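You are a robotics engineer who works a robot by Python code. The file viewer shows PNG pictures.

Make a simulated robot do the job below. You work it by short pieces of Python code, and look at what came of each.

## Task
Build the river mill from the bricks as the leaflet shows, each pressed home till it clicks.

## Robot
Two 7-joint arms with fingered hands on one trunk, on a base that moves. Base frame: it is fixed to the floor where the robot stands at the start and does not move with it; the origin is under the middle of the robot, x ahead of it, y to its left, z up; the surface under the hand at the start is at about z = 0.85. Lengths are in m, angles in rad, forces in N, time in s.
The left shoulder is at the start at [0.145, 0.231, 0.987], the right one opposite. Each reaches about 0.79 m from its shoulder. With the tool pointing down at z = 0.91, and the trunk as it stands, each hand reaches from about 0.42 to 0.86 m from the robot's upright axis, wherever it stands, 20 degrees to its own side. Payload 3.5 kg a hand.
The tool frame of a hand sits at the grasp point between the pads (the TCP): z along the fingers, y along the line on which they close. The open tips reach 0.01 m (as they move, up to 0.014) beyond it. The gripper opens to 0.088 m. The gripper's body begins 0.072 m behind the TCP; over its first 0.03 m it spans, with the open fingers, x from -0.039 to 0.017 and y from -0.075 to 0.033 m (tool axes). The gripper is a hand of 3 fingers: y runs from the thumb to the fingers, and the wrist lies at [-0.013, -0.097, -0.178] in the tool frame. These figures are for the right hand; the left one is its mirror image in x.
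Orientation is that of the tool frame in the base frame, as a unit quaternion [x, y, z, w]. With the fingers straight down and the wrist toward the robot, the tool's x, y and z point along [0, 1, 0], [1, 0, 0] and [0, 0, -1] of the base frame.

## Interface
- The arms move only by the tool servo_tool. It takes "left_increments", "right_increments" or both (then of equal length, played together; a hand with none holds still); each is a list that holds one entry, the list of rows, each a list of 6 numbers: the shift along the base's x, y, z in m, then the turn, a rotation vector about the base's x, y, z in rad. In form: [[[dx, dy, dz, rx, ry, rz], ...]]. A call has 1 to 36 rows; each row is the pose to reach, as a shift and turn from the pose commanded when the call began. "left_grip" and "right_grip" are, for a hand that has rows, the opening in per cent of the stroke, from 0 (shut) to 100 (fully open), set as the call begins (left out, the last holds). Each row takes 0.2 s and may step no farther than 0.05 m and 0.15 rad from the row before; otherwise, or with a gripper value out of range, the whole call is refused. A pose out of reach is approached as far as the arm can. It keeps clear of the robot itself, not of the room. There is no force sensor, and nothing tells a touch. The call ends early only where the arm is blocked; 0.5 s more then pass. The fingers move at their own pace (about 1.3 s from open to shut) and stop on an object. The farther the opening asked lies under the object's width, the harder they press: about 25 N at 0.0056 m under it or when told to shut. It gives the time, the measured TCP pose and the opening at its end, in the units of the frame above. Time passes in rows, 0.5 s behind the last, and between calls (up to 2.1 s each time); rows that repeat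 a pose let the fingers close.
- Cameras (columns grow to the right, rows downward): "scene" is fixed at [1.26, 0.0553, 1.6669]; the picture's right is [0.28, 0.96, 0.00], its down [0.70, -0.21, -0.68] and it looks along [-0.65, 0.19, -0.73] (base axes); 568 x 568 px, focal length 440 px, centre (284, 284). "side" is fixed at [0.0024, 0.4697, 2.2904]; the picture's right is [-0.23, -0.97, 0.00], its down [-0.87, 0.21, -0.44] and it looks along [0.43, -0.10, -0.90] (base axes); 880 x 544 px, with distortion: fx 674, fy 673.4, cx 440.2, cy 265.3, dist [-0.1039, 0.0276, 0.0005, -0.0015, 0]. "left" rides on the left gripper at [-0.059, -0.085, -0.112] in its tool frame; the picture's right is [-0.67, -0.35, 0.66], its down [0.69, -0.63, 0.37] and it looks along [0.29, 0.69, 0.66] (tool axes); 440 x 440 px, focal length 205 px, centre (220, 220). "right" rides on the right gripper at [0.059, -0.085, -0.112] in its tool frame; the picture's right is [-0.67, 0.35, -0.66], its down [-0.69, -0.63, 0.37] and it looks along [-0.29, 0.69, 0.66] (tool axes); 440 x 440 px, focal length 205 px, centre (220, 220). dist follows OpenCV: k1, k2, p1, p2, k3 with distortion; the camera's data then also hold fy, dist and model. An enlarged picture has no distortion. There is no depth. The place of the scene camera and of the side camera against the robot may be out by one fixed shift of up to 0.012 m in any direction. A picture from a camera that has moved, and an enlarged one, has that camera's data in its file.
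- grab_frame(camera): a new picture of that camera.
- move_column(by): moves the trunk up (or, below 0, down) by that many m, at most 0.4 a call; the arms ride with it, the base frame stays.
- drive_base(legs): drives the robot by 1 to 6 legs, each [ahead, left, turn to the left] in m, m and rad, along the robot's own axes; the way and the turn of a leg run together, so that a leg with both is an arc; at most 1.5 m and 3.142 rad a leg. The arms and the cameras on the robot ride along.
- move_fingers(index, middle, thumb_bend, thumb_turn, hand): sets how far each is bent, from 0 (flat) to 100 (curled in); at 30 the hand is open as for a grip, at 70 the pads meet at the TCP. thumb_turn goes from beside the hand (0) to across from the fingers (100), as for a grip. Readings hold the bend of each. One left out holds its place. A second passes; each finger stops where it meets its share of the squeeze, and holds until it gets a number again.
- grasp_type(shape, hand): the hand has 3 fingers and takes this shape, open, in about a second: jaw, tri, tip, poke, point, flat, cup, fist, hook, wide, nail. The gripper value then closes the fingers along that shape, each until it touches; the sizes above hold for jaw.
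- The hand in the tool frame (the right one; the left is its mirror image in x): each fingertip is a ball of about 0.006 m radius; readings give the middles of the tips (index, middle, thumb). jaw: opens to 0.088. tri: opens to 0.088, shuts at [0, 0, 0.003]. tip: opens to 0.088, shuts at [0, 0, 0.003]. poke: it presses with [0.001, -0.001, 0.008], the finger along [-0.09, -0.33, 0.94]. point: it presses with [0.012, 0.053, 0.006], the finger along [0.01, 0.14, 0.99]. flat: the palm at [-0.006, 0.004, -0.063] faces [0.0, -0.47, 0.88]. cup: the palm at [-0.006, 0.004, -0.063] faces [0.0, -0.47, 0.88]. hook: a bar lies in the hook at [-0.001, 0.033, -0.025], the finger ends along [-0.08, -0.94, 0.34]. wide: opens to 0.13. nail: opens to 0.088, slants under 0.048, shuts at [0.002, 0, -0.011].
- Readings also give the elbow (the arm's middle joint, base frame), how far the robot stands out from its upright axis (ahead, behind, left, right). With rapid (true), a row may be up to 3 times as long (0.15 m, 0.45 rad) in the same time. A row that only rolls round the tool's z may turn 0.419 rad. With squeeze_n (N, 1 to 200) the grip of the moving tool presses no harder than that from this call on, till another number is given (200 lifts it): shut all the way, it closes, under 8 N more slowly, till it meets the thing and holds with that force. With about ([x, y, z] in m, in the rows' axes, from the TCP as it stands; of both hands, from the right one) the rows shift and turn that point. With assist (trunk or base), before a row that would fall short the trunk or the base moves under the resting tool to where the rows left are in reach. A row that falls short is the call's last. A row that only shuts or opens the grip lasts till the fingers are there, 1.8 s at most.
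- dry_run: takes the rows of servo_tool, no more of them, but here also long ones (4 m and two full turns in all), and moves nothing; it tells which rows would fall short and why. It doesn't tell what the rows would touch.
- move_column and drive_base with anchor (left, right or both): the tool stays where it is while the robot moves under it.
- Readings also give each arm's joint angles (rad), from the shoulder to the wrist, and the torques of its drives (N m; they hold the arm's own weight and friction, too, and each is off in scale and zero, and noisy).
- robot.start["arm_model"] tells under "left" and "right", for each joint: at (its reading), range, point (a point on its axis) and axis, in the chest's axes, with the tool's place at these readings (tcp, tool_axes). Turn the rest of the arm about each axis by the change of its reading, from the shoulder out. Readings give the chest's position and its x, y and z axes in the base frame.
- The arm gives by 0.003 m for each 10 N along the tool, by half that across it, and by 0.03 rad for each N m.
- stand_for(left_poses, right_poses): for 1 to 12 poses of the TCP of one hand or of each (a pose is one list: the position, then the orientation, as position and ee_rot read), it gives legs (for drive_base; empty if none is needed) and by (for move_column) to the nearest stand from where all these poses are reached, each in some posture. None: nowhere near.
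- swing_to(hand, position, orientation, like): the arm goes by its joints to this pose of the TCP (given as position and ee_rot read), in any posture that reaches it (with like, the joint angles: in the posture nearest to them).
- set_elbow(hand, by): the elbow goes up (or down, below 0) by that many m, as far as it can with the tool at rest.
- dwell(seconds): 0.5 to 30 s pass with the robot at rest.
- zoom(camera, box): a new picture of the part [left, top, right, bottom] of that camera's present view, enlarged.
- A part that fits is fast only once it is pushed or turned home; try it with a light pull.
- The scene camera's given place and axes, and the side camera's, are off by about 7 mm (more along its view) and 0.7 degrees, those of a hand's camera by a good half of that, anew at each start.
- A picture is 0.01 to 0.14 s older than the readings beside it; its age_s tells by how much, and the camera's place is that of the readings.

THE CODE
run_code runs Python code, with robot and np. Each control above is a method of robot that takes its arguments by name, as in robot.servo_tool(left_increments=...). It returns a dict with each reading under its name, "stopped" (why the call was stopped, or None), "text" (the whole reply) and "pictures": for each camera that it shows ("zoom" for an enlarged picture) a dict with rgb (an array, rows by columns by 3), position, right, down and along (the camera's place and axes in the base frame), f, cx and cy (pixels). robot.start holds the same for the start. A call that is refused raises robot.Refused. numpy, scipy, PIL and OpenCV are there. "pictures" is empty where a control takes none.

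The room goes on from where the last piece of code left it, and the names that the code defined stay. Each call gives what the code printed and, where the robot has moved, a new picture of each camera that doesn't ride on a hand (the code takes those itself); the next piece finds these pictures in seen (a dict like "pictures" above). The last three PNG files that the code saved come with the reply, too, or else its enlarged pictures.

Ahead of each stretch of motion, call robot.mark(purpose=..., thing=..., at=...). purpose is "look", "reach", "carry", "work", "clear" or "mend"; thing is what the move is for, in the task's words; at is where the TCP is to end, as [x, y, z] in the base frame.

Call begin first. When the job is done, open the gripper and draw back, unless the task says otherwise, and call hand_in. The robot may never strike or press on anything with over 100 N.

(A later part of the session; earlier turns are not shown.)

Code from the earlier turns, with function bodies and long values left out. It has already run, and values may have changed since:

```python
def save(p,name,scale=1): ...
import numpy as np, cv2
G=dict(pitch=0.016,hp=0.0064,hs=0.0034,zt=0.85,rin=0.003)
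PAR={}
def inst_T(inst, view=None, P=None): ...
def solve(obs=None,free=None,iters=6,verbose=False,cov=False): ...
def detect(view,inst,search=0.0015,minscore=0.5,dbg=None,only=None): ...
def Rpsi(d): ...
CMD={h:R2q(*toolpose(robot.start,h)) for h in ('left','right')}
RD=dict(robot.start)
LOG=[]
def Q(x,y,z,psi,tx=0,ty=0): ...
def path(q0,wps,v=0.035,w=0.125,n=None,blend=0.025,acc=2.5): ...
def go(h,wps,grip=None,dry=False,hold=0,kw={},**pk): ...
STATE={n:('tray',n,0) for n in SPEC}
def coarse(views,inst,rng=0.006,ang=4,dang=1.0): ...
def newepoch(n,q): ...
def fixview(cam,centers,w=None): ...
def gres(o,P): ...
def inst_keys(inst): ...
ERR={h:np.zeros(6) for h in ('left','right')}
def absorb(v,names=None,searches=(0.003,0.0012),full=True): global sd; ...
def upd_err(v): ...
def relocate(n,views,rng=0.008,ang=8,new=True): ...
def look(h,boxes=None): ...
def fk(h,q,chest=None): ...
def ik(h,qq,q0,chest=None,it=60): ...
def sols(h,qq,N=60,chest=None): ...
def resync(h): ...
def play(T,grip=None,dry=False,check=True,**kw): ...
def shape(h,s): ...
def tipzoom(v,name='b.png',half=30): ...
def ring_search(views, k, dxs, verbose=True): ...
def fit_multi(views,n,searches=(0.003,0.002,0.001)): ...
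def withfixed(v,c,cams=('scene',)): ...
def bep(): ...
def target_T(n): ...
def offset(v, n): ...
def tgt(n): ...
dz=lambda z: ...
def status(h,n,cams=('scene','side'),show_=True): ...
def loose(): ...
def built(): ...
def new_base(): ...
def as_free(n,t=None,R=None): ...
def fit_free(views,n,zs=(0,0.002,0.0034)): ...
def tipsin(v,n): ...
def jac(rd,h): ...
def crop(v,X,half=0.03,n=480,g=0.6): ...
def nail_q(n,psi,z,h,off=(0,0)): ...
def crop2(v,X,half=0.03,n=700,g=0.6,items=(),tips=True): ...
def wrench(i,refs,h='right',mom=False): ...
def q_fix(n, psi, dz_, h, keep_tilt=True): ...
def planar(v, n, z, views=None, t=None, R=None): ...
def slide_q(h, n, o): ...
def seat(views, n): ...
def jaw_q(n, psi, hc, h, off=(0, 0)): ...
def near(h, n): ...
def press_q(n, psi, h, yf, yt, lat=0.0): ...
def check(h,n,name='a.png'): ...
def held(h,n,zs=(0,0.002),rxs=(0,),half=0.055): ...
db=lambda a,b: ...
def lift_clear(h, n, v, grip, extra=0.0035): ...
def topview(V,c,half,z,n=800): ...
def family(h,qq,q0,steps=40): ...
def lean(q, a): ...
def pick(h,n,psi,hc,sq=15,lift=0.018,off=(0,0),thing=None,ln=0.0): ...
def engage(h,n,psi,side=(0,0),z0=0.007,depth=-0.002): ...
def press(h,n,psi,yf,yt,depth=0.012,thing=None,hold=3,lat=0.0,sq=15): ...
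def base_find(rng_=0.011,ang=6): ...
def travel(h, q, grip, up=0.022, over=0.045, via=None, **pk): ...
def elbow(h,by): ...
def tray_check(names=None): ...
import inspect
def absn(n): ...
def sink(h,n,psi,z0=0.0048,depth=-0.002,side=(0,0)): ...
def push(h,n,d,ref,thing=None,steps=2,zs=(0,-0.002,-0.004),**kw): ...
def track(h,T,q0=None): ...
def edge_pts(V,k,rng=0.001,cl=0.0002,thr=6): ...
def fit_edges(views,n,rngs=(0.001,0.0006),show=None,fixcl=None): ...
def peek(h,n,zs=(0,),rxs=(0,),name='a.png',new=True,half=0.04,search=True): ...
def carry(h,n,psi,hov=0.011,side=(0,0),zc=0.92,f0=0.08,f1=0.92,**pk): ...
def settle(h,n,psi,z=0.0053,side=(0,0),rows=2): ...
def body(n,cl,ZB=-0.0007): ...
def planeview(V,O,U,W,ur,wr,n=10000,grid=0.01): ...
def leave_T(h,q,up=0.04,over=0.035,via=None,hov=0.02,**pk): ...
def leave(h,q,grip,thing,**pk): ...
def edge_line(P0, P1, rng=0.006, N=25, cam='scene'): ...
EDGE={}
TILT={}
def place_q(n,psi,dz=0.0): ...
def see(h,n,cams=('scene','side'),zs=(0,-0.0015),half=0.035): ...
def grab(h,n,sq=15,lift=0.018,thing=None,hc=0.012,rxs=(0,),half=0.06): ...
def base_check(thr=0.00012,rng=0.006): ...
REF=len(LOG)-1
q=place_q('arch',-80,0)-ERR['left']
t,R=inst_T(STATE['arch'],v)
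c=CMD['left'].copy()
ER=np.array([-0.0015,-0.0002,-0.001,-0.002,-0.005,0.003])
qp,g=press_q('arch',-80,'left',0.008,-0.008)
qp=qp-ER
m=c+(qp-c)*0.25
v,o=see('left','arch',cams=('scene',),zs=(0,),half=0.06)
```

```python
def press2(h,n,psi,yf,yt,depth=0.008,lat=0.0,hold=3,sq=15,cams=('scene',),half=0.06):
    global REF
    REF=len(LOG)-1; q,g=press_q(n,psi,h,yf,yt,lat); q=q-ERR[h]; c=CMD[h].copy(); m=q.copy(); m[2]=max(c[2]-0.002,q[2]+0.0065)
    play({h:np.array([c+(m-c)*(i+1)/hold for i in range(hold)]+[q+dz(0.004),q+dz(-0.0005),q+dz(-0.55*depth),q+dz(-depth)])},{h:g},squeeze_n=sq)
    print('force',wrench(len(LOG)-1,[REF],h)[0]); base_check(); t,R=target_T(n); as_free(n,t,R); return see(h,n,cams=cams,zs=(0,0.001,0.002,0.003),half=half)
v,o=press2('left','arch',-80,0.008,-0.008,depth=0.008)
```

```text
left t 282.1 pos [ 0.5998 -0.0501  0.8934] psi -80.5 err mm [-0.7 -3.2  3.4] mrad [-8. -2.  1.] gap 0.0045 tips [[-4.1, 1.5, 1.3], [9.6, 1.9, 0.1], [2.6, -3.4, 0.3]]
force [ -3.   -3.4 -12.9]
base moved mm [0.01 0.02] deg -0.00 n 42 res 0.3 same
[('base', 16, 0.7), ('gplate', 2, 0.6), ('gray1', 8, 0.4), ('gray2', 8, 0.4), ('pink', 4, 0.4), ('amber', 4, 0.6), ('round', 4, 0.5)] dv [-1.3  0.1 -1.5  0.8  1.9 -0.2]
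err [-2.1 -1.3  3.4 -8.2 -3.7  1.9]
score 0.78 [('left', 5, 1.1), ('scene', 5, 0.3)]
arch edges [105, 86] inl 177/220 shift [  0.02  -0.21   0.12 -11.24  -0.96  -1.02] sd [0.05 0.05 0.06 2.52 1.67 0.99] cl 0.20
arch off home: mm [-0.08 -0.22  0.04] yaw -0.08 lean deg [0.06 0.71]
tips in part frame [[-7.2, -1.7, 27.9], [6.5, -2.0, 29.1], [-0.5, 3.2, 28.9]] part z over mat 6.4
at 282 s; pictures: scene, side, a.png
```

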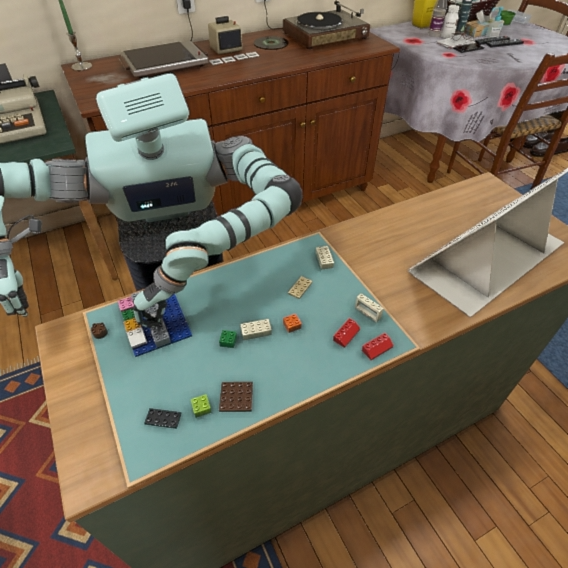

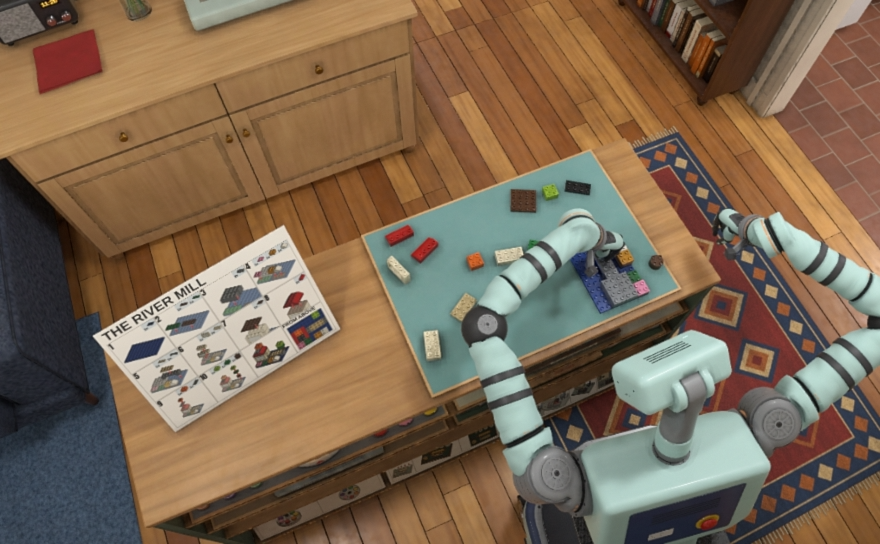

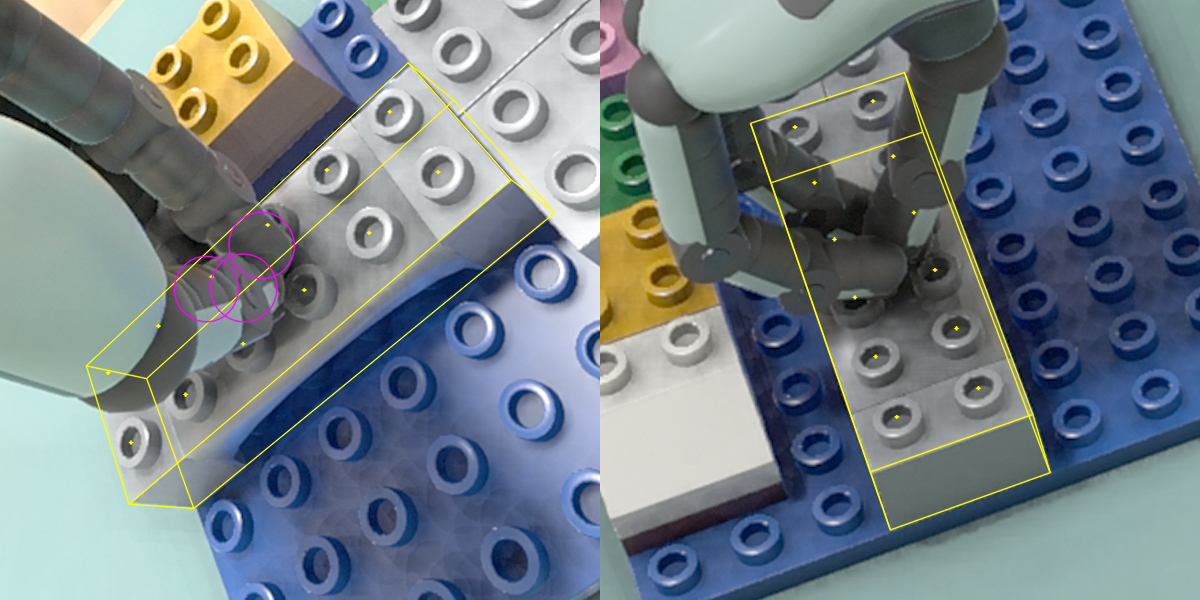

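```python
STATE['arch']=('on','arch',bep())
EDGE['left']=edge_line([0.66,0.470],[0.50,0.441],rng=0.008)
O,a=EDGE['left']; e1=np.array([np.cos(a),np.sin(a),0]); e2=np.array([-e1[1],e1[0],0]); print(e1,e2)
t,R=inst_T(STATE['tan']); print(t,R.round(3))
V=fixview('scene',[t,np.array([0.6,0.42,0.86]),np.array([0.52,0.4,0.86]),np.array([0.67,0.42,0.87])]); im=topview(V,[0.59,0.38],0.125,G['zt']); save(im,'a.png')
```

```text
edge [0.6604 0.4675 0.857 ] angle -2.9568 n 25 res 0.04
[-0.98298193 -0.18370229  0.        ] [ 0.18370229 -0.98298193  0.        ]
[0.56850213 0.29786708 0.85771682] [[ 0.671  0.741  0.   ]
 [-0.741  0.671  0.   ]
 [ 0.     0.     1.   ]]
at 282 s; pictures: a.png
```

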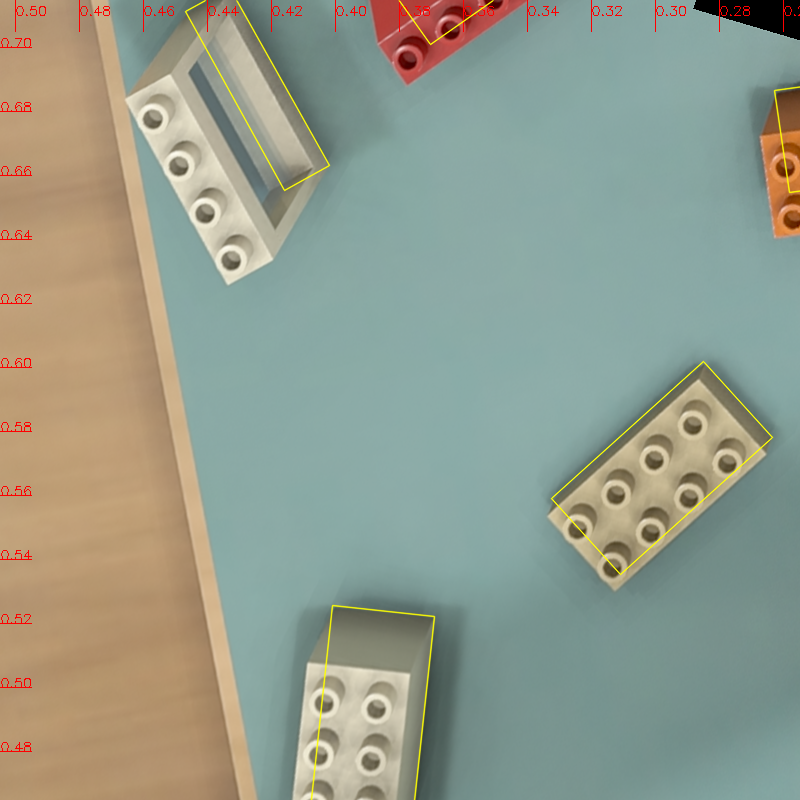

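```python
def cell_q(p,psi,z,fy=0.027):
    return Q(*(np.r_[p[:2],G['zt']+z]-Rpsi(psi)@[0.0021,fy,0]),psi)
psi0=np.degrees(PAR[STATE['tan']][2])+90; q=cell_q(t+R@[-0.008,0,0],psi0,0.0162)-np.array([0.0003,-0.0018,-0.0005,0.002,0,0]); print(psi0,q)
c=CMD['left'].copy(); T=path(c,[c+dz(0.035),q+dz(0.045),q+dz(0.010)],blend=0.015); T=np.vstack([c+dz(0.007),T[np.argmax(T[:,2]>c[2]+0.013):]]); tr=track('left',T); print(len(T),[(e.round(2).tolist(),round(float(m),2),int(j)) for _,e,m,j in tr[::4]+tr[-1:]])
robot.mark(purpose='reach',thing='tan 2x4 plate',at=[float(x) for x in q[:3]])
play({'left':T[:2]}); play({'left':T[2:]},{'left':46}); print(RD['left_elbow'])
base_check(); V=fixview('scene',[target_T('arch')[0]+[0,0,0.02]]); seat([V,fixview('side',[target_T('arch')[0]+[0,0,0.02]])],'arch'); v=near('left','tan')
```

```text
42.15720593766231 [ 0.54422698  0.28591927  0.87441682 -0.002       0.          0.73578205]
22 [([0.43, 0.29, 1.05], 0.51, 5), ([0.4, 0.34, 1.09], 0.69, 5), ([0.36, 0.39, 1.12], 0.6, 4), ([0.32, 0.42, 1.14], 0.44, 4), ([0.3, 0.44, 1.14], 0.36, 1), ([0.29, 0.45, 1.14], 0.35, 1), ([0.29, 0.45, 1.14], 0.36, 4)]
left t 283.0 pos [ 0.6001 -0.0477  0.9196] psi -80.6 err mm [-0.3 -1.6 -1.5] mrad [-4. -2. -6.] gap 0.0039 tips [[-5.2, 6.5, 3.1], [9.3, 6.9, 2.9], [0.2, -7.9, 2.7]]
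left t 287.4 pos [0.5443 0.2864 0.8822] psi 42.2 err mm [ 0.1  0.5 -2.2] mrad [2. 4. 1.] gap 0.0396 tips [[-5.7, 25.9, 2.5], [10.0, 26.6, 3.6], [0.5, -27.1, 2.5]]
[0.299, 0.4388, 1.1405]
base moved mm [0.   0.03] deg -0.00 n 80 res 0.2 same
arch seat: z 0.00 +- 0.04 lean [-0.01 -0.05] res [0.1 0.3 0.4 0.2 0.2 0.1 0.1 0.  0.3 0.4 0.4 0.4 0.2 0.2 0.2 0.3 0.3 0.3
 0.2 0.4 0.6 0.2 0.1 0.8]
[('cream1', 3, 0.2), ('cream2', 4, 0.3), ('red2', 2, 0.8), ('orange', 4, 0.5)] dv [-1.3  0.2 -2.  -0.5 -0.3  2.4]
err [ 1.5 -0.1 -2.5  1.5  4.   1.3]
tan coarse [0.9412 0.     0.     0.    ] [('left', 6, np.float64(0.4)), ('scene', 4, np.float64(0.8))] [ 0.5685  0.2979 -0.8357]
moved [-0.   0.  -0.7]
tips in part frame [[-0.6, 1.0, 21.6], [-16.3, 1.6, 20.6], [-6.7, -52.0, 21.8]] part z over mat 0.0
at 287 s; pictures: scene, side, a.png
```

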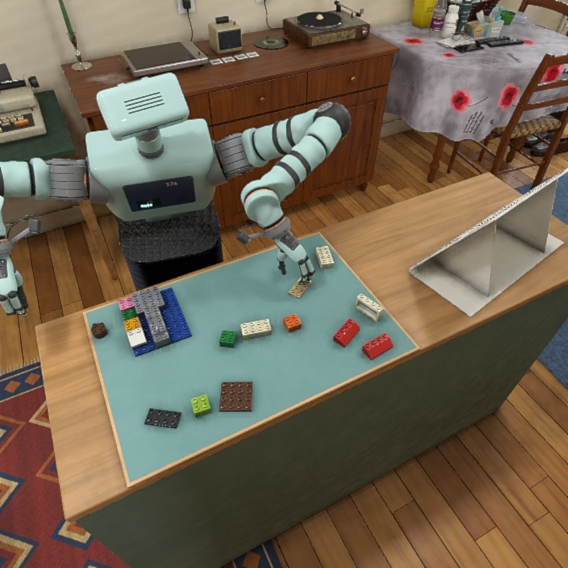

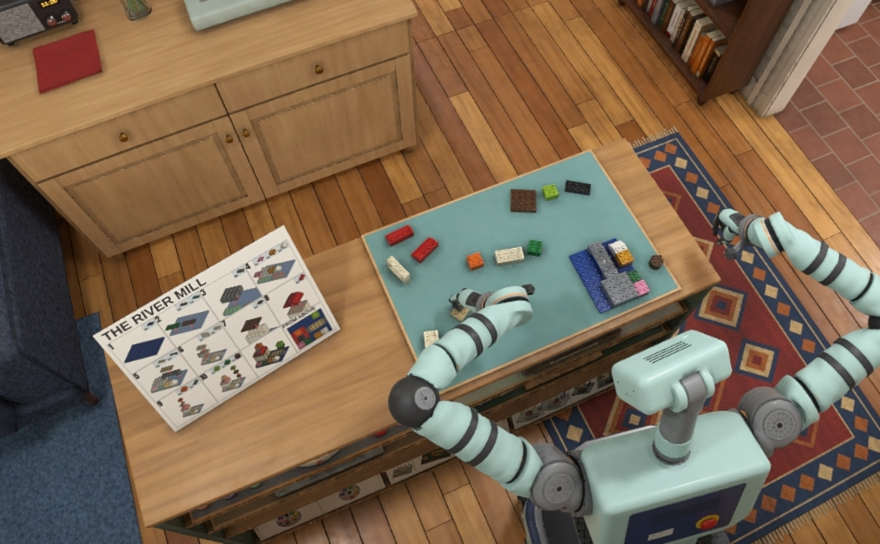

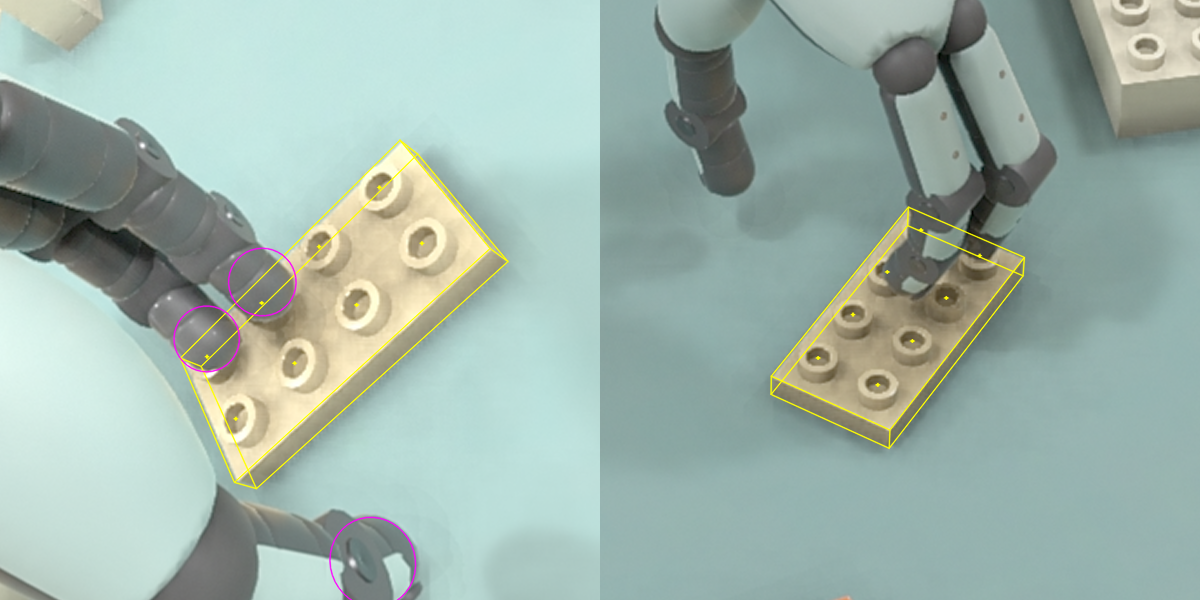

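```python
ER=ERR['left'].copy(); t,R=inst_T(STATE['tan']); c=CMD['left'].copy(); REF=len(LOG)-1
z=c[2]+ER[2]-G['zt']-0.0082; print(z); psiE=np.degrees(a+np.pi)
Pf=np.array([0.5985,0.457,0]); fw=-e2
w=[cell_q(t+R@[-0.0085,0.0012,0],psi0,z)-ER,cell_q([0.592,0.337],23,z)-ER,cell_q(Pf-fw*0.075,psiE,z)-ER,cell_q(Pf-fw*0.015,psiE,z)-ER]
T=np.vstack([path(c,[w[0]],n=2),path(w[0],w[1:],v=0.02,w=0.08,blend=0.012)]); tr=track('left',T); print(len(T),min(m for _,e,m,j in tr),min(e[2] for _,e,m,j in tr))
robot.mark(purpose='carry',thing='tan 2x4 plate',at=[float(x) for x in w[-1][:3]])
play({'left':T}); print('force',wrench(len(LOG)-1,[REF],'left')[0])
def refind(h,n,guess,rng=0.006,ang=12,cams=('scene',),half=0.05):
    v=look(h); absorb(v,absn(n),full=False); print('err',(upd_err(v)*1e3).round(1)); k=newepoch(n,np.array(guess)); vv=[v]+[fixview(cm,[inst_T(k)[0]]) for cm in cams]; relocate(n,vv,rng,ang,new=False)
    t,R=inst_T(STATE[n]); tipsin(v,n); save(np.hstack([crop2(V_,t+[0,0,0.006],half,600,items=[k]) for V_ in vv]),'a.png'); return v
v=refind('left','tan',np.r_[(Pf-fw*0.024)[:2],a+np.pi/2]); t,R=inst_T(STATE['tan']); print('inside by',(t-O)@e2,'yaw off',np.degrees(PAR[STATE['tan']][2]-(a+np.pi/2)))
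```

```text
0.016042630395754473
15 0.35099518312930833 1.0722601688000244
left t 291.2 pos [0.5749 0.4336 0.8757] psi 10.5 err mm [ 1.3 -1.7 -0.5] mrad [ 1.  4. -1.] gap 0.0407 tips [[-5.7, 25.9, 2.5], [10.0, 26.6, 3.6], [0.5, -27.1, 2.5]]
force [1.5 1.9 1.2]
[('window', 2, 0.8), ('cream2', 6, 0.4), ('red2', 4, 0.1)] dv [ 0.5 -0.1 -1.1 -1.4 -0.6  0.4]
err [ 1.4 -2.4 -1.2  2.5  3.4  0.8]
tan coarse [0.8577 0.0015 0.     0.1047] [('left', 6, np.float64(0.7)), ('scene', 4, np.float64(1.0))] [ 0.6032  0.4319 -1.2744]
tips in part frame [[-0.6, -1.6, 14.8], [-16.1, 0.8, 13.7], [-12.7, -53.6, 14.8]] part z over mat 0.0
inside by 0.024473055286701673 yaw off 6.394963670255033
at 291 s; pictures: scene, side, a.png
```

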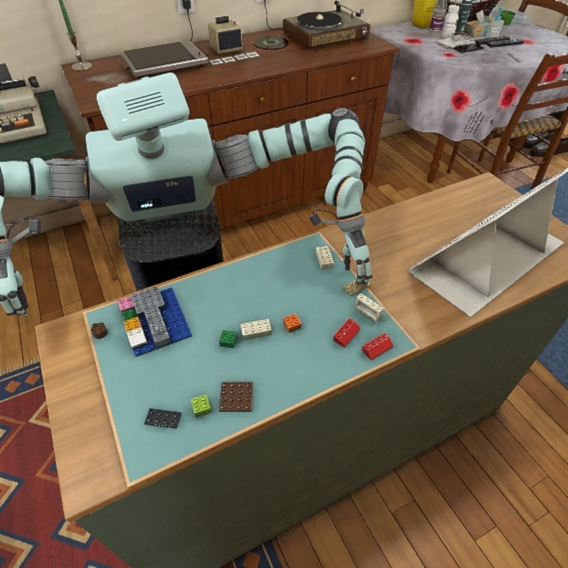

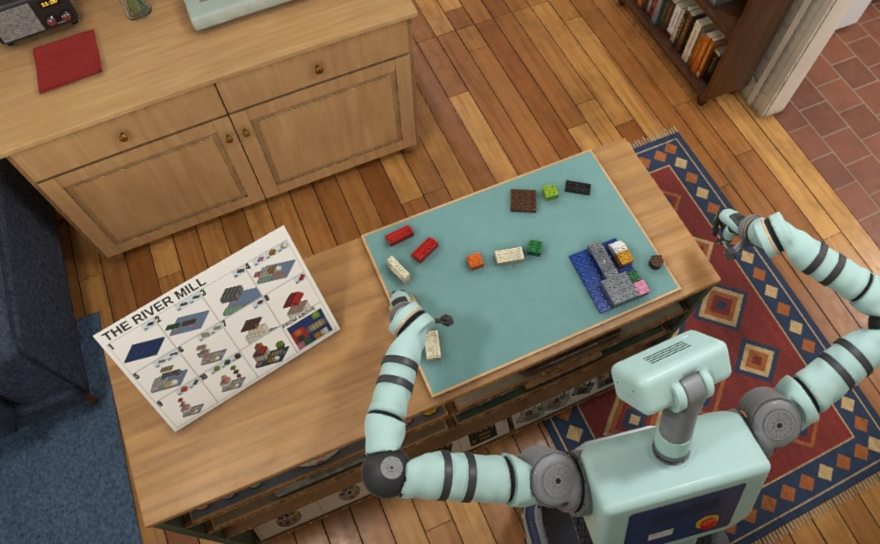

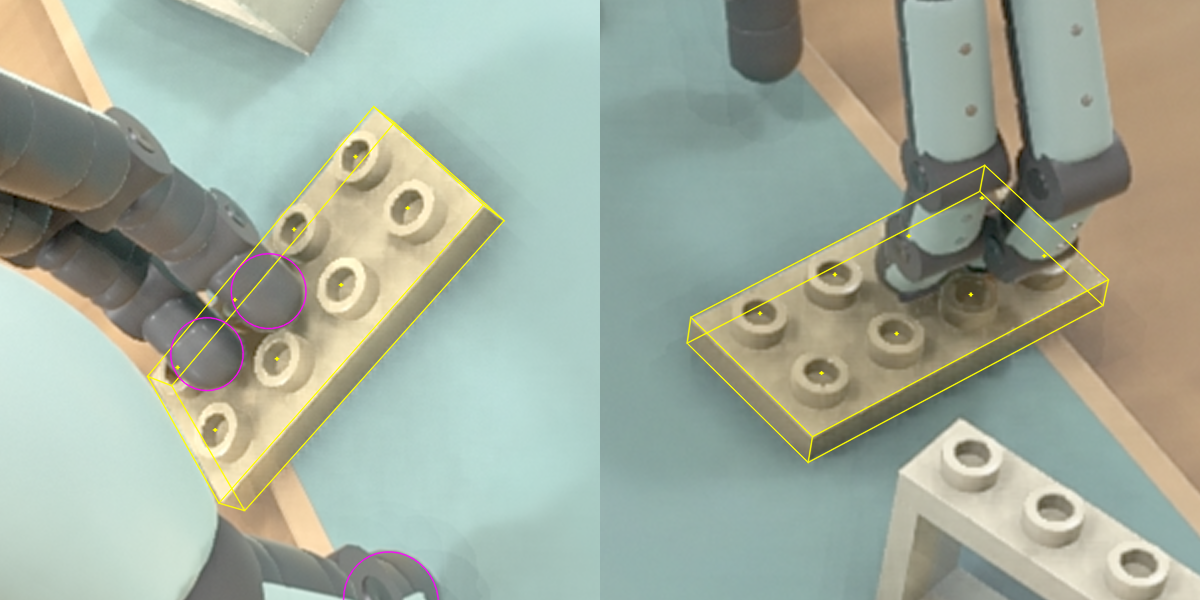

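```python
c=CMD['left'].copy(); ER=ERR['left'].copy(); pf=c[:3]+ER[:3]+Rpsi(np.degrees(c[5]))@[0.0021,0.027,0]
q=cell_q(pf+fw*0.018,psiE-5.5,c[2]+ER[2]-G['zt']-0.0006)-ER
go('left',[q],n=4)
pc=pf+fw*0.0095; g=Q(*(np.r_[pc[:2],G['zt']+0.0245]+fw*0.0200),psiE)-ER
robot.mark(purpose='reach',thing='tan 2x4 plate',at=[float(x) for x in (g+dz(-0.017))[:3]])
go('left',[q+dz(0.009),g],n=5,blend=0.004)
v=refind('left','tan',np.r_[pc[:2],a+np.pi/2]); t,R=inst_T(STATE['tan']); print('inside by',(t-O)@e2,'yaw off',np.degrees(PAR[STATE['tan']][2]-(a+np.pi/2)))
```

```text
left t 292.4 pos [0.5699 0.4511 0.8751] psi 5.3 err mm [ 0.2 -4.4 -0.5] mrad [ 4. -1.  4.] gap 0.0407 tips [[-5.7, 25.9, 2.5], [10.0, 26.6, 3.6], [0.5, -27.1, 2.5]]
left t 294.2 pos [0.5944 0.4702 0.8824] psi 10.6 err mm [ 0.1 -1.1 -1. ] mrad [5. 4. 0.] gap 0.0405 tips [[-5.7, 25.9, 2.5], [10.0, 26.6, 3.6], [0.5, -27.1, 2.5]]
[('window', 4, 0.3), ('red1', 2, 0.4), ('red2', 4, 0.2)] dv [ 0.2  0.1 -1.2 -0.5 -1.8  1.9]
err [ 0.8 -2.6 -1.5  7.3  1.8  3.5]
tan coarse [ 1.3536  0.003  -0.0015  0.    ] [('left', 8, np.float64(0.4)), ('scene', 8, np.float64(0.7))] [ 0.5986  0.446  -1.3785]
tips in part frame [[-17.1, 26.8, 21.8], [-32.8, 27.6, 20.7], [-23.6, -26.2, 21.7]] part z over mat 0.0
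inside by 0.009769198224439541 yaw off 0.4323154486268989
at 294 s; pictures: scene, side, a.png
```

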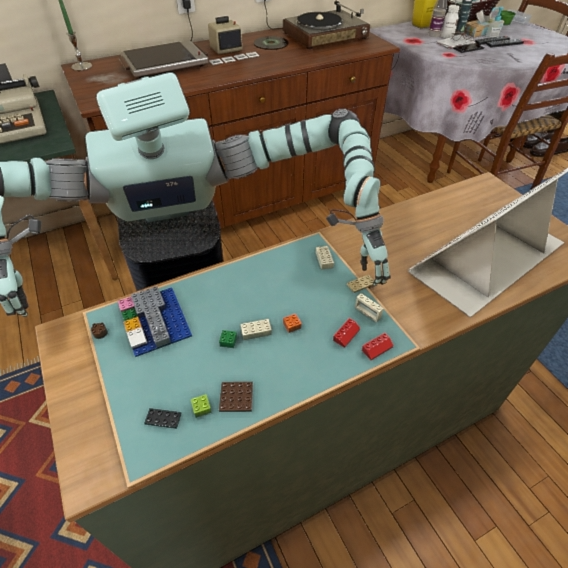

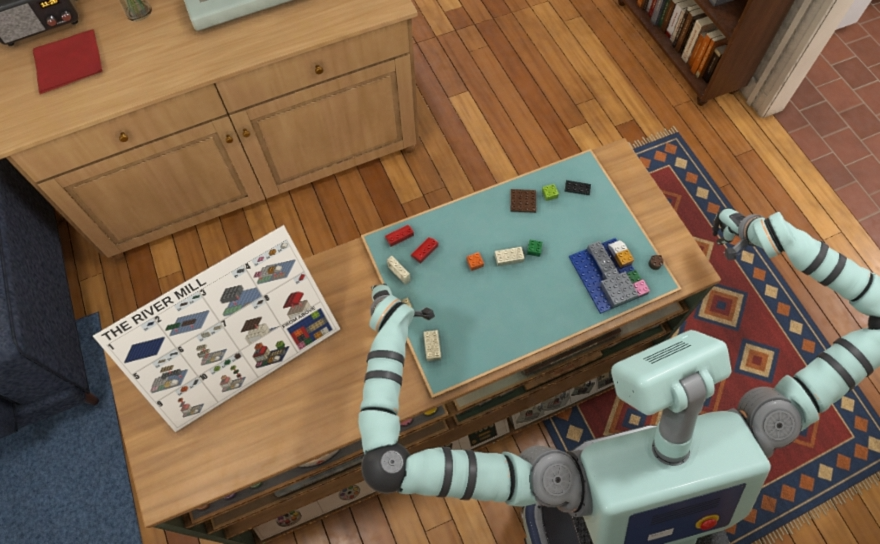

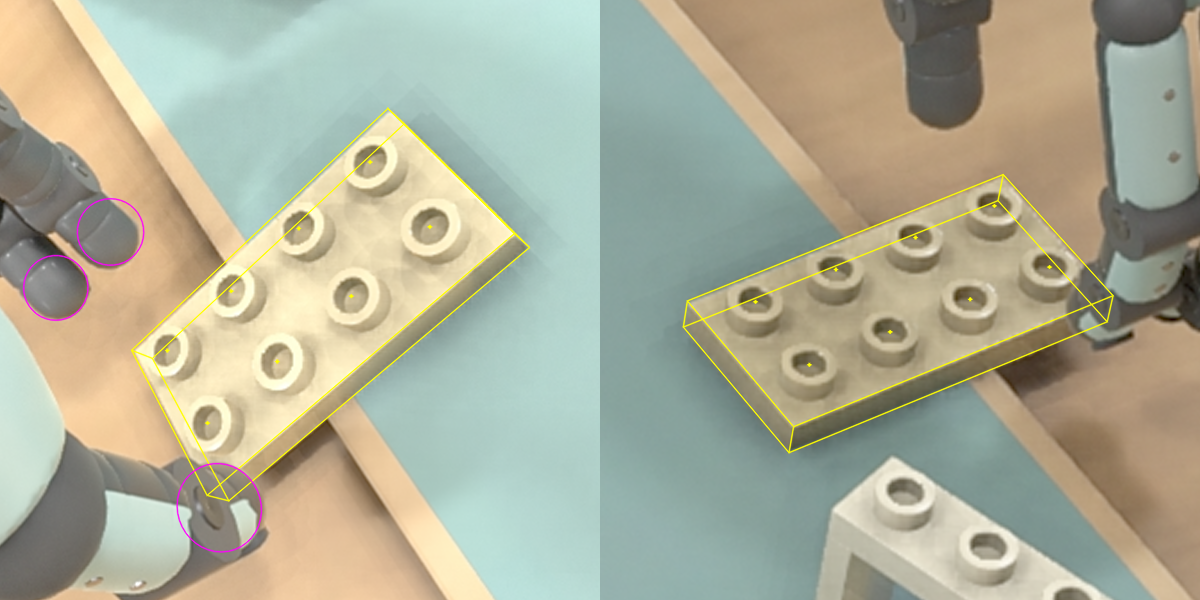

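```python
c=CMD['left'].copy(); q=c+np.r_[e2*0.002,0,0,0]+dz(-0.0176); q[3:5]-=ERR['left'][3:5]; m=q.copy(); m[2]=q[2]+0.012; REF=len(LOG)-1
go('left',[m,q],n=3,blend=0); print('force',wrench(len(LOG)-1,[REF],'left')[0])
v=near('left','tan')
```

```text
left t 295.1 pos [0.5956 0.4675 0.864 ] psi 10.7 err mm [ 0.9 -1.9 -1.8] mrad [ 5. -1.  3.] gap 0.0405 tips [[-5.7, 25.9, 2.5], [10.0, 26.6, 3.6], [0.5, -27.1, 2.5]]
force [0.2 1.8 1.3]
[('window', 4, 0.4), ('red1', 1, 0.3), ('red2', 4, 0.3)] dv [-0.6 -0.3 -0.2 -0.6  0.4  1.2]
err [ 1.1 -1.6 -1.8  6.1  0.   2.8]
tan coarse [1.3514 0.     0.     0.    ] [('left', 8, np.float64(0.5)), ('scene', 8, np.float64(1.2))] [ 0.5987  0.446  -1.3785]
moved [ 0.1 -0.   0. ]
tips in part frame [[-16.1, 27.2, 3.9], [-31.8, 28.0, 2.7], [-22.6, -25.8, 3.7]] part z over mat 0.0
at 295 s; pictures: scene, side, a.png
```

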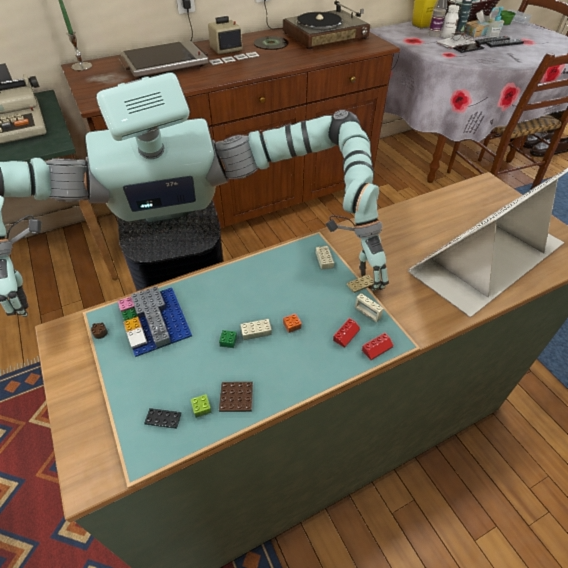

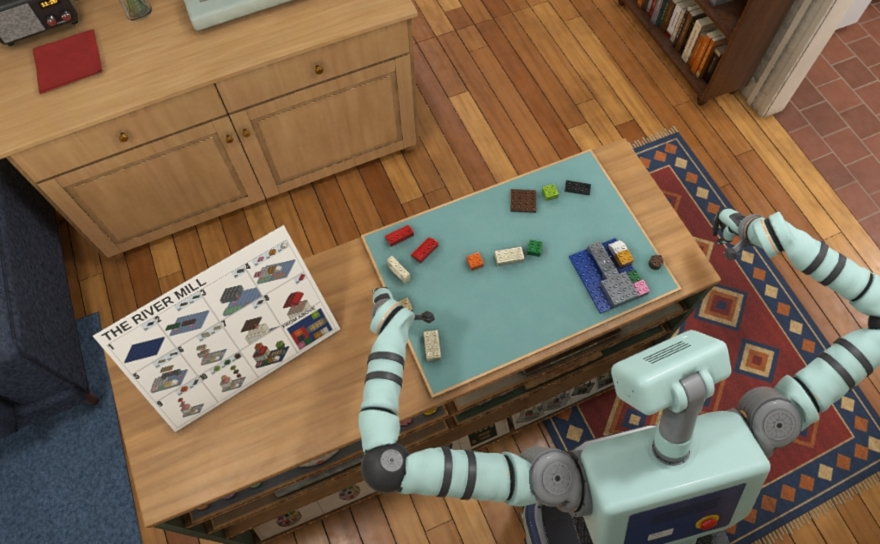

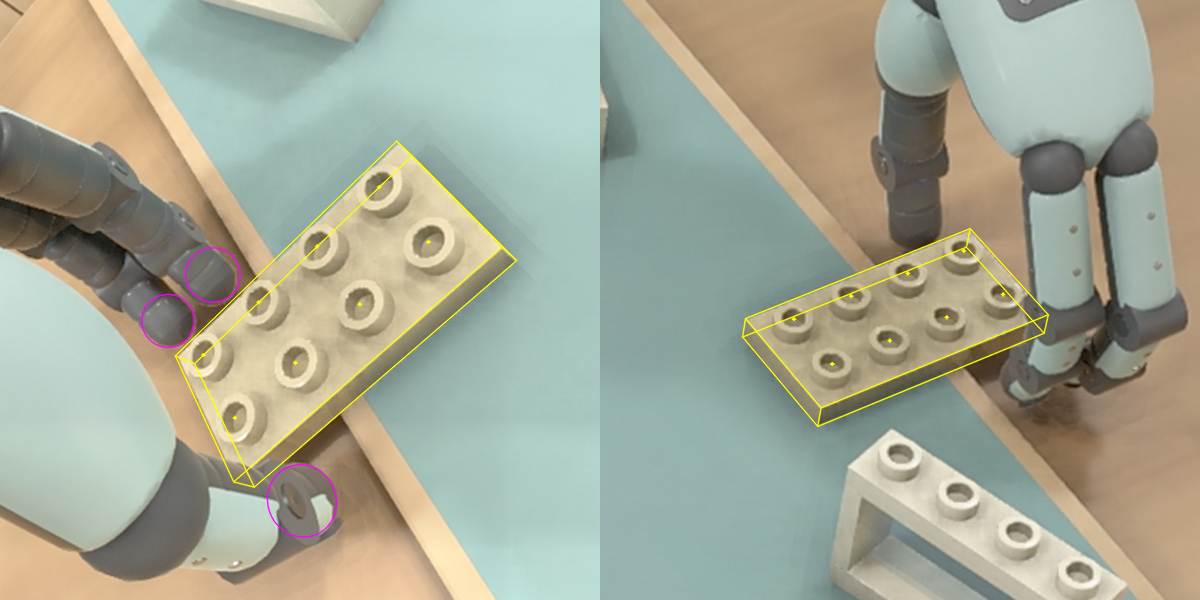

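```python
c=CMD['left'].copy(); q=c+np.r_[e2*0.0022,0,0,0]+dz(-0.0002)
play({'left':np.array([q,q,q,q])},{'left':0},squeeze_n=8)
v=peek('left','tan',half=0.05)
robot.mark(purpose='carry',thing='tan 2x4 plate',at=[float(x) for x in target_T('tan')[0]+[0,0,0.006]])
e2v=np.r_[e2,0,0,0]
play({'left':np.array([q+dz(0.004),q+dz(0.011)+e2v*0.006,q+dz(0.014)+e2v*0.016])})
v=peek('left','tan',zs=(0,0.002,0.005,0.013),rxs=(0,),new=False,half=0.05,name='b.png'); upd_err(v); print(inst_T(STATE['tan'],v)[1].round(3))
```

```text
left t 296.4 pos [0.595  0.4658 0.8629] psi 10.7 err mm [-0.1 -1.4 -2.7] mrad [ 5. -1.  3.] gap 0.0291 tips [[-5.2, 20.0, 3.1], [8.8, 19.4, 3.1], [-0.8, -20.5, 0.8]]
[('window', 2, 0.5), ('red1', 2, 0.2), ('red2', 4, 0.2)] dv [-0.6 -0.5  0.  -1.  -1.2  1.5]
err [ 0.6 -1.6 -2.   5.7 -0.2  2.3]
search [9.416e-01 6.000e-04 1.500e-03 0.000e+00] [0 0 0 0 0 0]
tan in hand [('left', 8, 1.1), ('scene', 7, 1.2)] t [-20.48   0.6    5.41] rot deg [ 1.32 -0.3  -1.12] sd [0.03 0.05 0.04] [0.23 0.11 0.08]
tan edges [84, 91] inl 194/212 shift [-0.03  0.01 -0.04  0.22 -0.68 -0.24] sd [0.03 0.03 0.03 2.36 1.45 1.25] cl 0.20
tips in part frame [[-14.8, 19.7, 2.8], [-28.8, 19.5, 2.8], [-20.2, -20.7, 4.0]] part z over mat 0.6
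left t 297.4 pos [0.5991 0.4499 0.8785] psi 10.7 err mm [ 1.1 -1.6 -1.1] mrad [6. 1. 3.] gap 0.0285 tips [[-5.2, 20.0, 3.1], [8.8, 19.4, 3.1], [-0.8, -20.5, 0.8]]
[('window', 4, 0.3), ('cream2', 1, 0.2), ('red1', 1, 0.1), ('red2', 4, 0.3)] dv [ 0.4  0.5 -1.1  0.7  1.   0.9]
err [ 1.3 -2.4 -1.6  6.3 -0.4  3.1]
search [ 1.1867e+00  0.0000e+00 -3.0000e-04  0.0000e+00] [0 0 0 0 0 0]
tan in hand [('left', 8, 0.5), ('scene', 7, 0.5)] t [-20.26   0.26   5.72] rot deg [ 1.33  0.19 -0.43] sd [0.03 0.05 0.04] [0.23 0.11 0.08]
tan edges [84, 91] inl 201/212 shift [-0.05  0.02 -0.05 -0.27 -1.07 -0.3 ] sd [0.03 0.03 0.03 2.3  1.44 1.21] cl 0.20
tips in part frame [[-14.9, 19.9, 3.0], [-28.9, 19.5, 2.9], [-19.8, -20.6, 4.2]] part z over mat 14.7
[[ 0.2    0.98   0.023]
 [-0.98   0.2    0.002]
 [-0.003 -0.023  1.   ]]
at 297 s; pictures: scene, side, a.png, b.png
```

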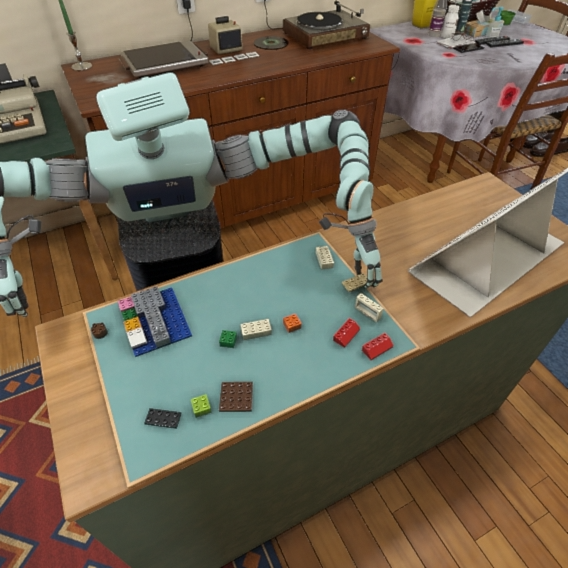

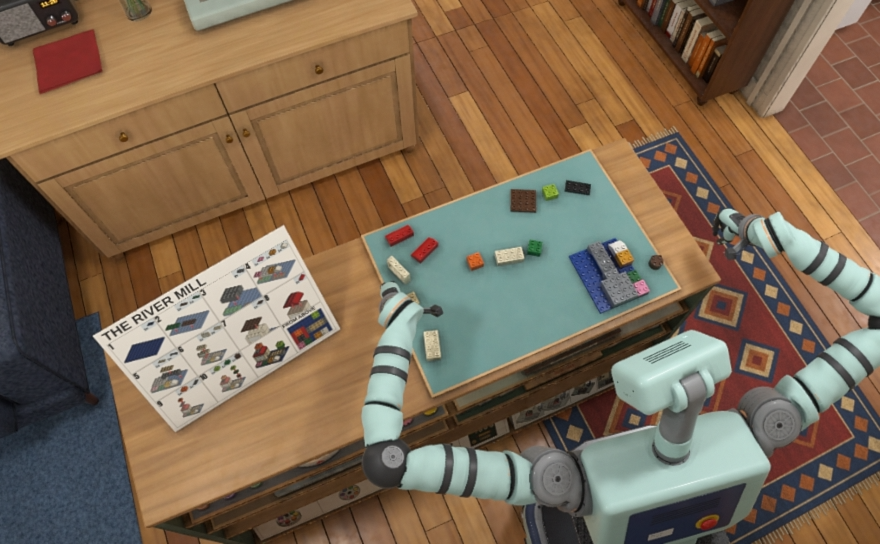

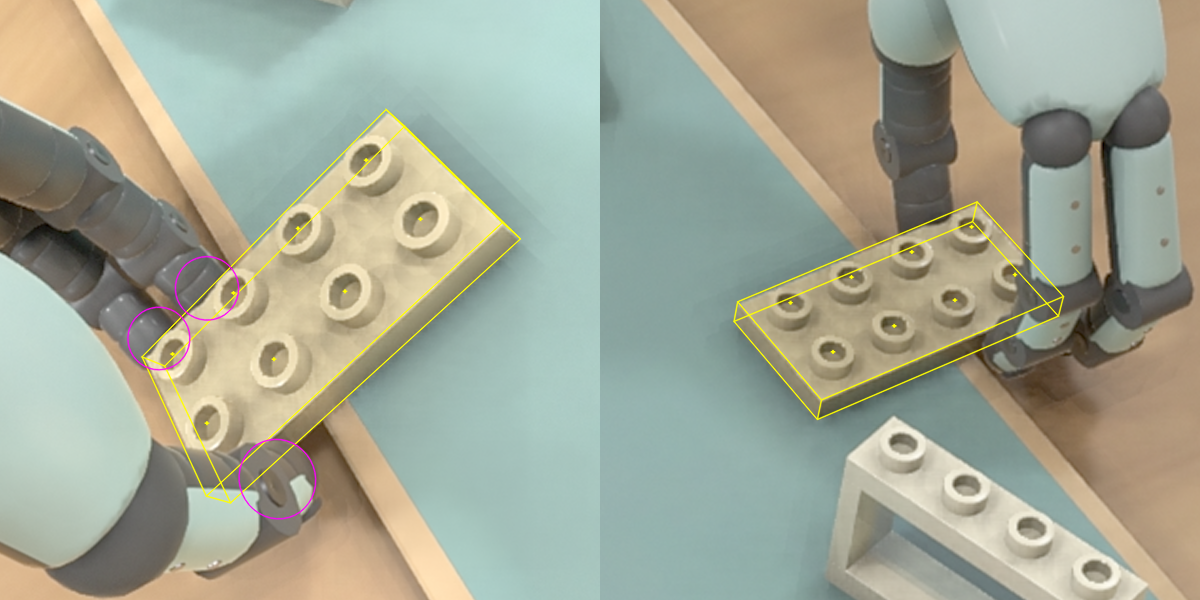

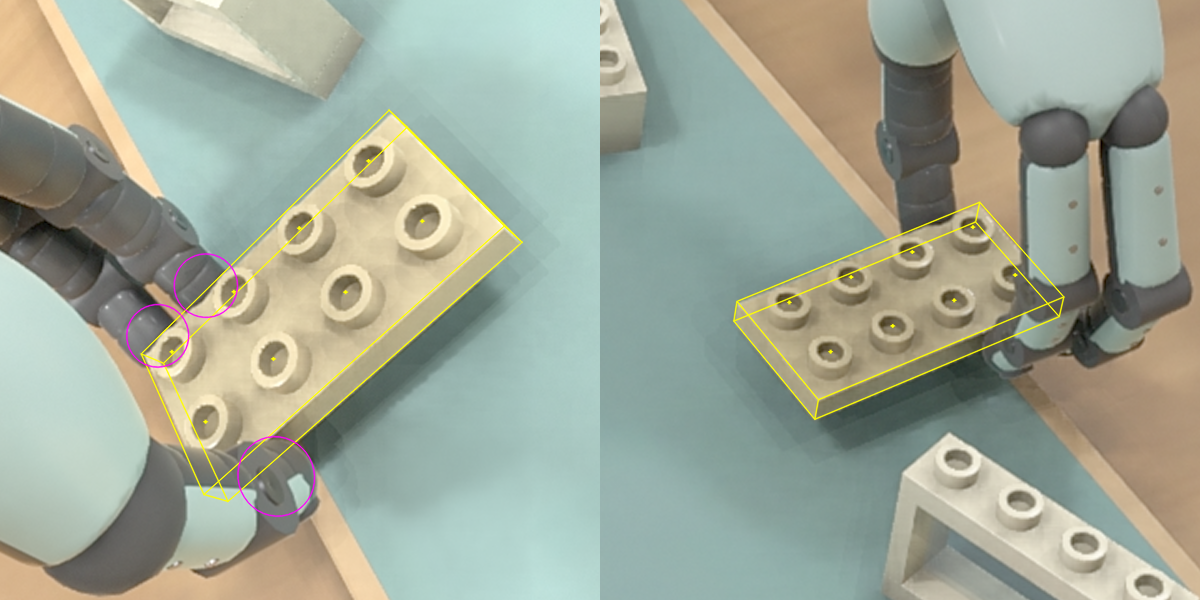

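```python
q=place_q('tan',-80,0.012)-np.array([-0.0015,-0.0005,-0.001,-0.002,-0.004,0.003])+db(0,0.001); c=CMD['left'].copy(); print(q.round(4))
a_=c+np.array([-0.006,-0.035,0,0,0,-0.05]); a_[2]=0.908; b_=q+db(0.0,0.03)+dz(0.010)
T=path(c,[a_,b_,q+dz(0.005),q],blend=0.015); tr=track('left',T); print(len(T),[(e.round(2).tolist(),round(float(m),2),int(j)) for _,e,m,j in tr[::4]+tr[-1:]])
play({'left':T}); print(RD['left_elbow']); base_check(); v,o=held('left','tan',half=0.055)
```

```text
[ 0.6229 -0.0428  0.9019 -0.0262  0.0069 -1.4234]
18 [([0.22, 0.51, 1.08], 0.68, 3), ([0.25, 0.5, 1.09], 0.65, 1), ([0.31, 0.46, 1.1], 0.69, 1), ([0.39, 0.38, 1.09], 0.5, 5), ([0.43, 0.28, 1.07], 0.32, 5), ([0.43, 0.28, 1.06], 0.33, 5)]
left t 301.6 pos [ 0.6231 -0.0463  0.8999] psi -81.5 err mm [ 0.2 -3.5 -2. ] mrad [-2. -5.  1.] gap 0.0262 tips [[-4.0, 19.3, 2.6], [8.8, 18.8, 3.1], [0.3, -21.3, 3.0]]
[0.4373, 0.2656, 1.065]
base moved mm [0.01 0.01] deg 0.00 n 36 res 0.2 same
[('base', 13, 0.4), ('gplate', 2, 0.4), ('gray1', 8, 0.4), ('gray2', 7, 0.2), ('pink', 4, 0.4), ('amber', 4, 0.8), ('white', 2, 0.3), ('arch', 2, 1.3)] dv [-2.6 -0.1  0.2  0.9  2.4  0.1]
err [-0.5 -2.2 -1.5 -0.8 -3.5  2.3]
search [ 7.165e-01 -3.000e-04  0.000e+00  0.000e+00] [0.    0.    0.002 0.    0.    0.   ]
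tan in hand [('left', 8, 0.6), ('scene', 5, 0.6)] t [-19.9   -0.09   6.89] rot deg [ 0.4   2.15 -1.09] sd [0.04 0.05 0.04] [0.23 0.14 0.09]
tan edges [88, 64] inl 171/185 shift [-0.05  0.03 -0.07 -1.86 -1.62  0.58] sd [0.04 0.04 0.05 2.49 2.47 1.67] cl 0.20
tips in part frame [[-15.6, 19.7, 3.8], [-28.4, 19.5, 2.7], [-20.9, -20.8, 2.8]] part z over mat 36.0
tan off home: mm [ 1.09 -0.47 10.39] yaw 0.61 lean deg [-1.9   0.95]
at 302 s; pictures: scene, side, a.png
```

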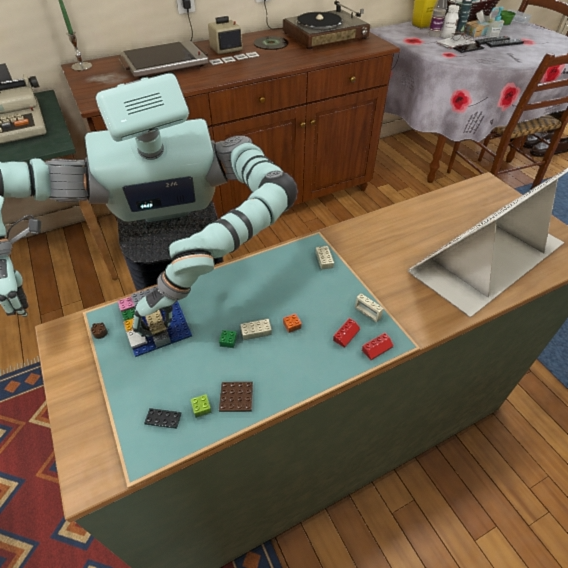

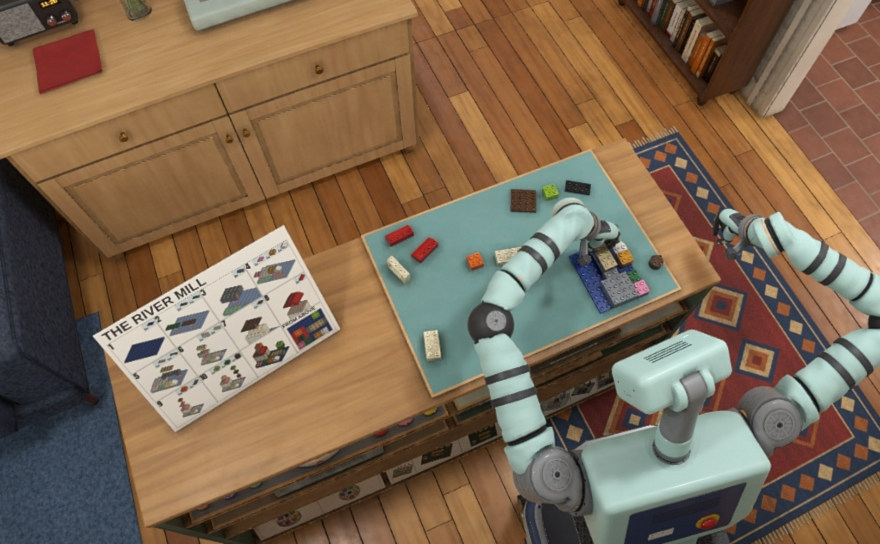

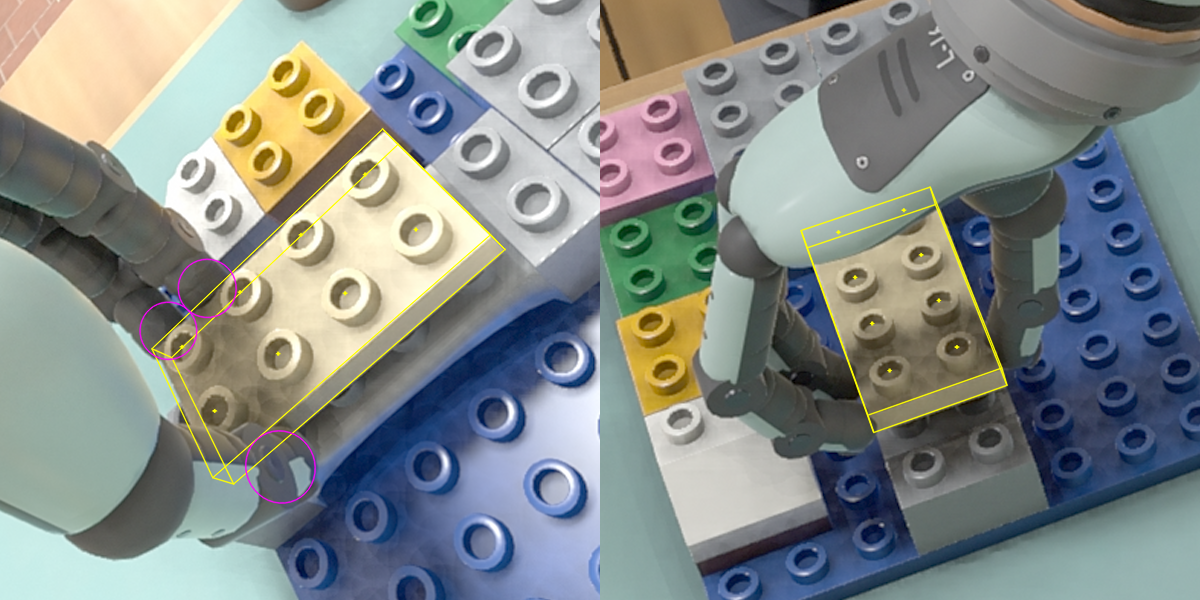

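```python
v,o=settle('left','tan',-80,z=0.0058)
```

```text
left t 303.1 pos [ 0.6224 -0.0451  0.8962] psi -81.7 err mm [ 0.4 -2.4 -0.4] mrad [-4. -8.  7.] gap 0.0266 tips [[-5.2, 19.2, 2.2], [8.8, 18.8, 3.1], [0.3, -21.3, 3.0]]
[('base', 12, 0.4), ('gplate', 2, 0.3), ('gray1', 8, 0.4), ('gray2', 8, 0.4), ('pink', 4, 0.5), ('amber', 4, 0.7), ('white', 2, 0.3), ('arch', 2, 1.2)] dv [-1.4  0.1 -1.1  2.1  0.2 -0.2]
err [-0.6 -1.7 -1.1 -5.1 -6.3  6.7]
search [1.2004 0.     0.     0.    ] [0 0 0 0 0 0]
tan in hand [('left', 8, 0.5), ('scene', 6, 0.7)] t [-19.89  -0.12   6.89] rot deg [ 0.39  2.06 -0.95] sd [0.03 0.05 0.04] [0.23 0.15 0.09]
tan edges [87, 59] inl 167/181 shift [-0.04  0.03 -0.07 -2.46 -0.93 -0.34] sd [0.04 0.04 0.05 2.55 2.46 1.67] cl 0.20
tips in part frame [[-14.5, 19.6, 4.2], [-28.4, 19.5, 2.7], [-20.8, -20.8, 2.8]] part z over mat 31.7
tan off home: mm [0.02 0.34 6.11] yaw 0.18 lean deg [-0.06  0.3 ]
at 303 s; pictures: scene, side, a.png
```

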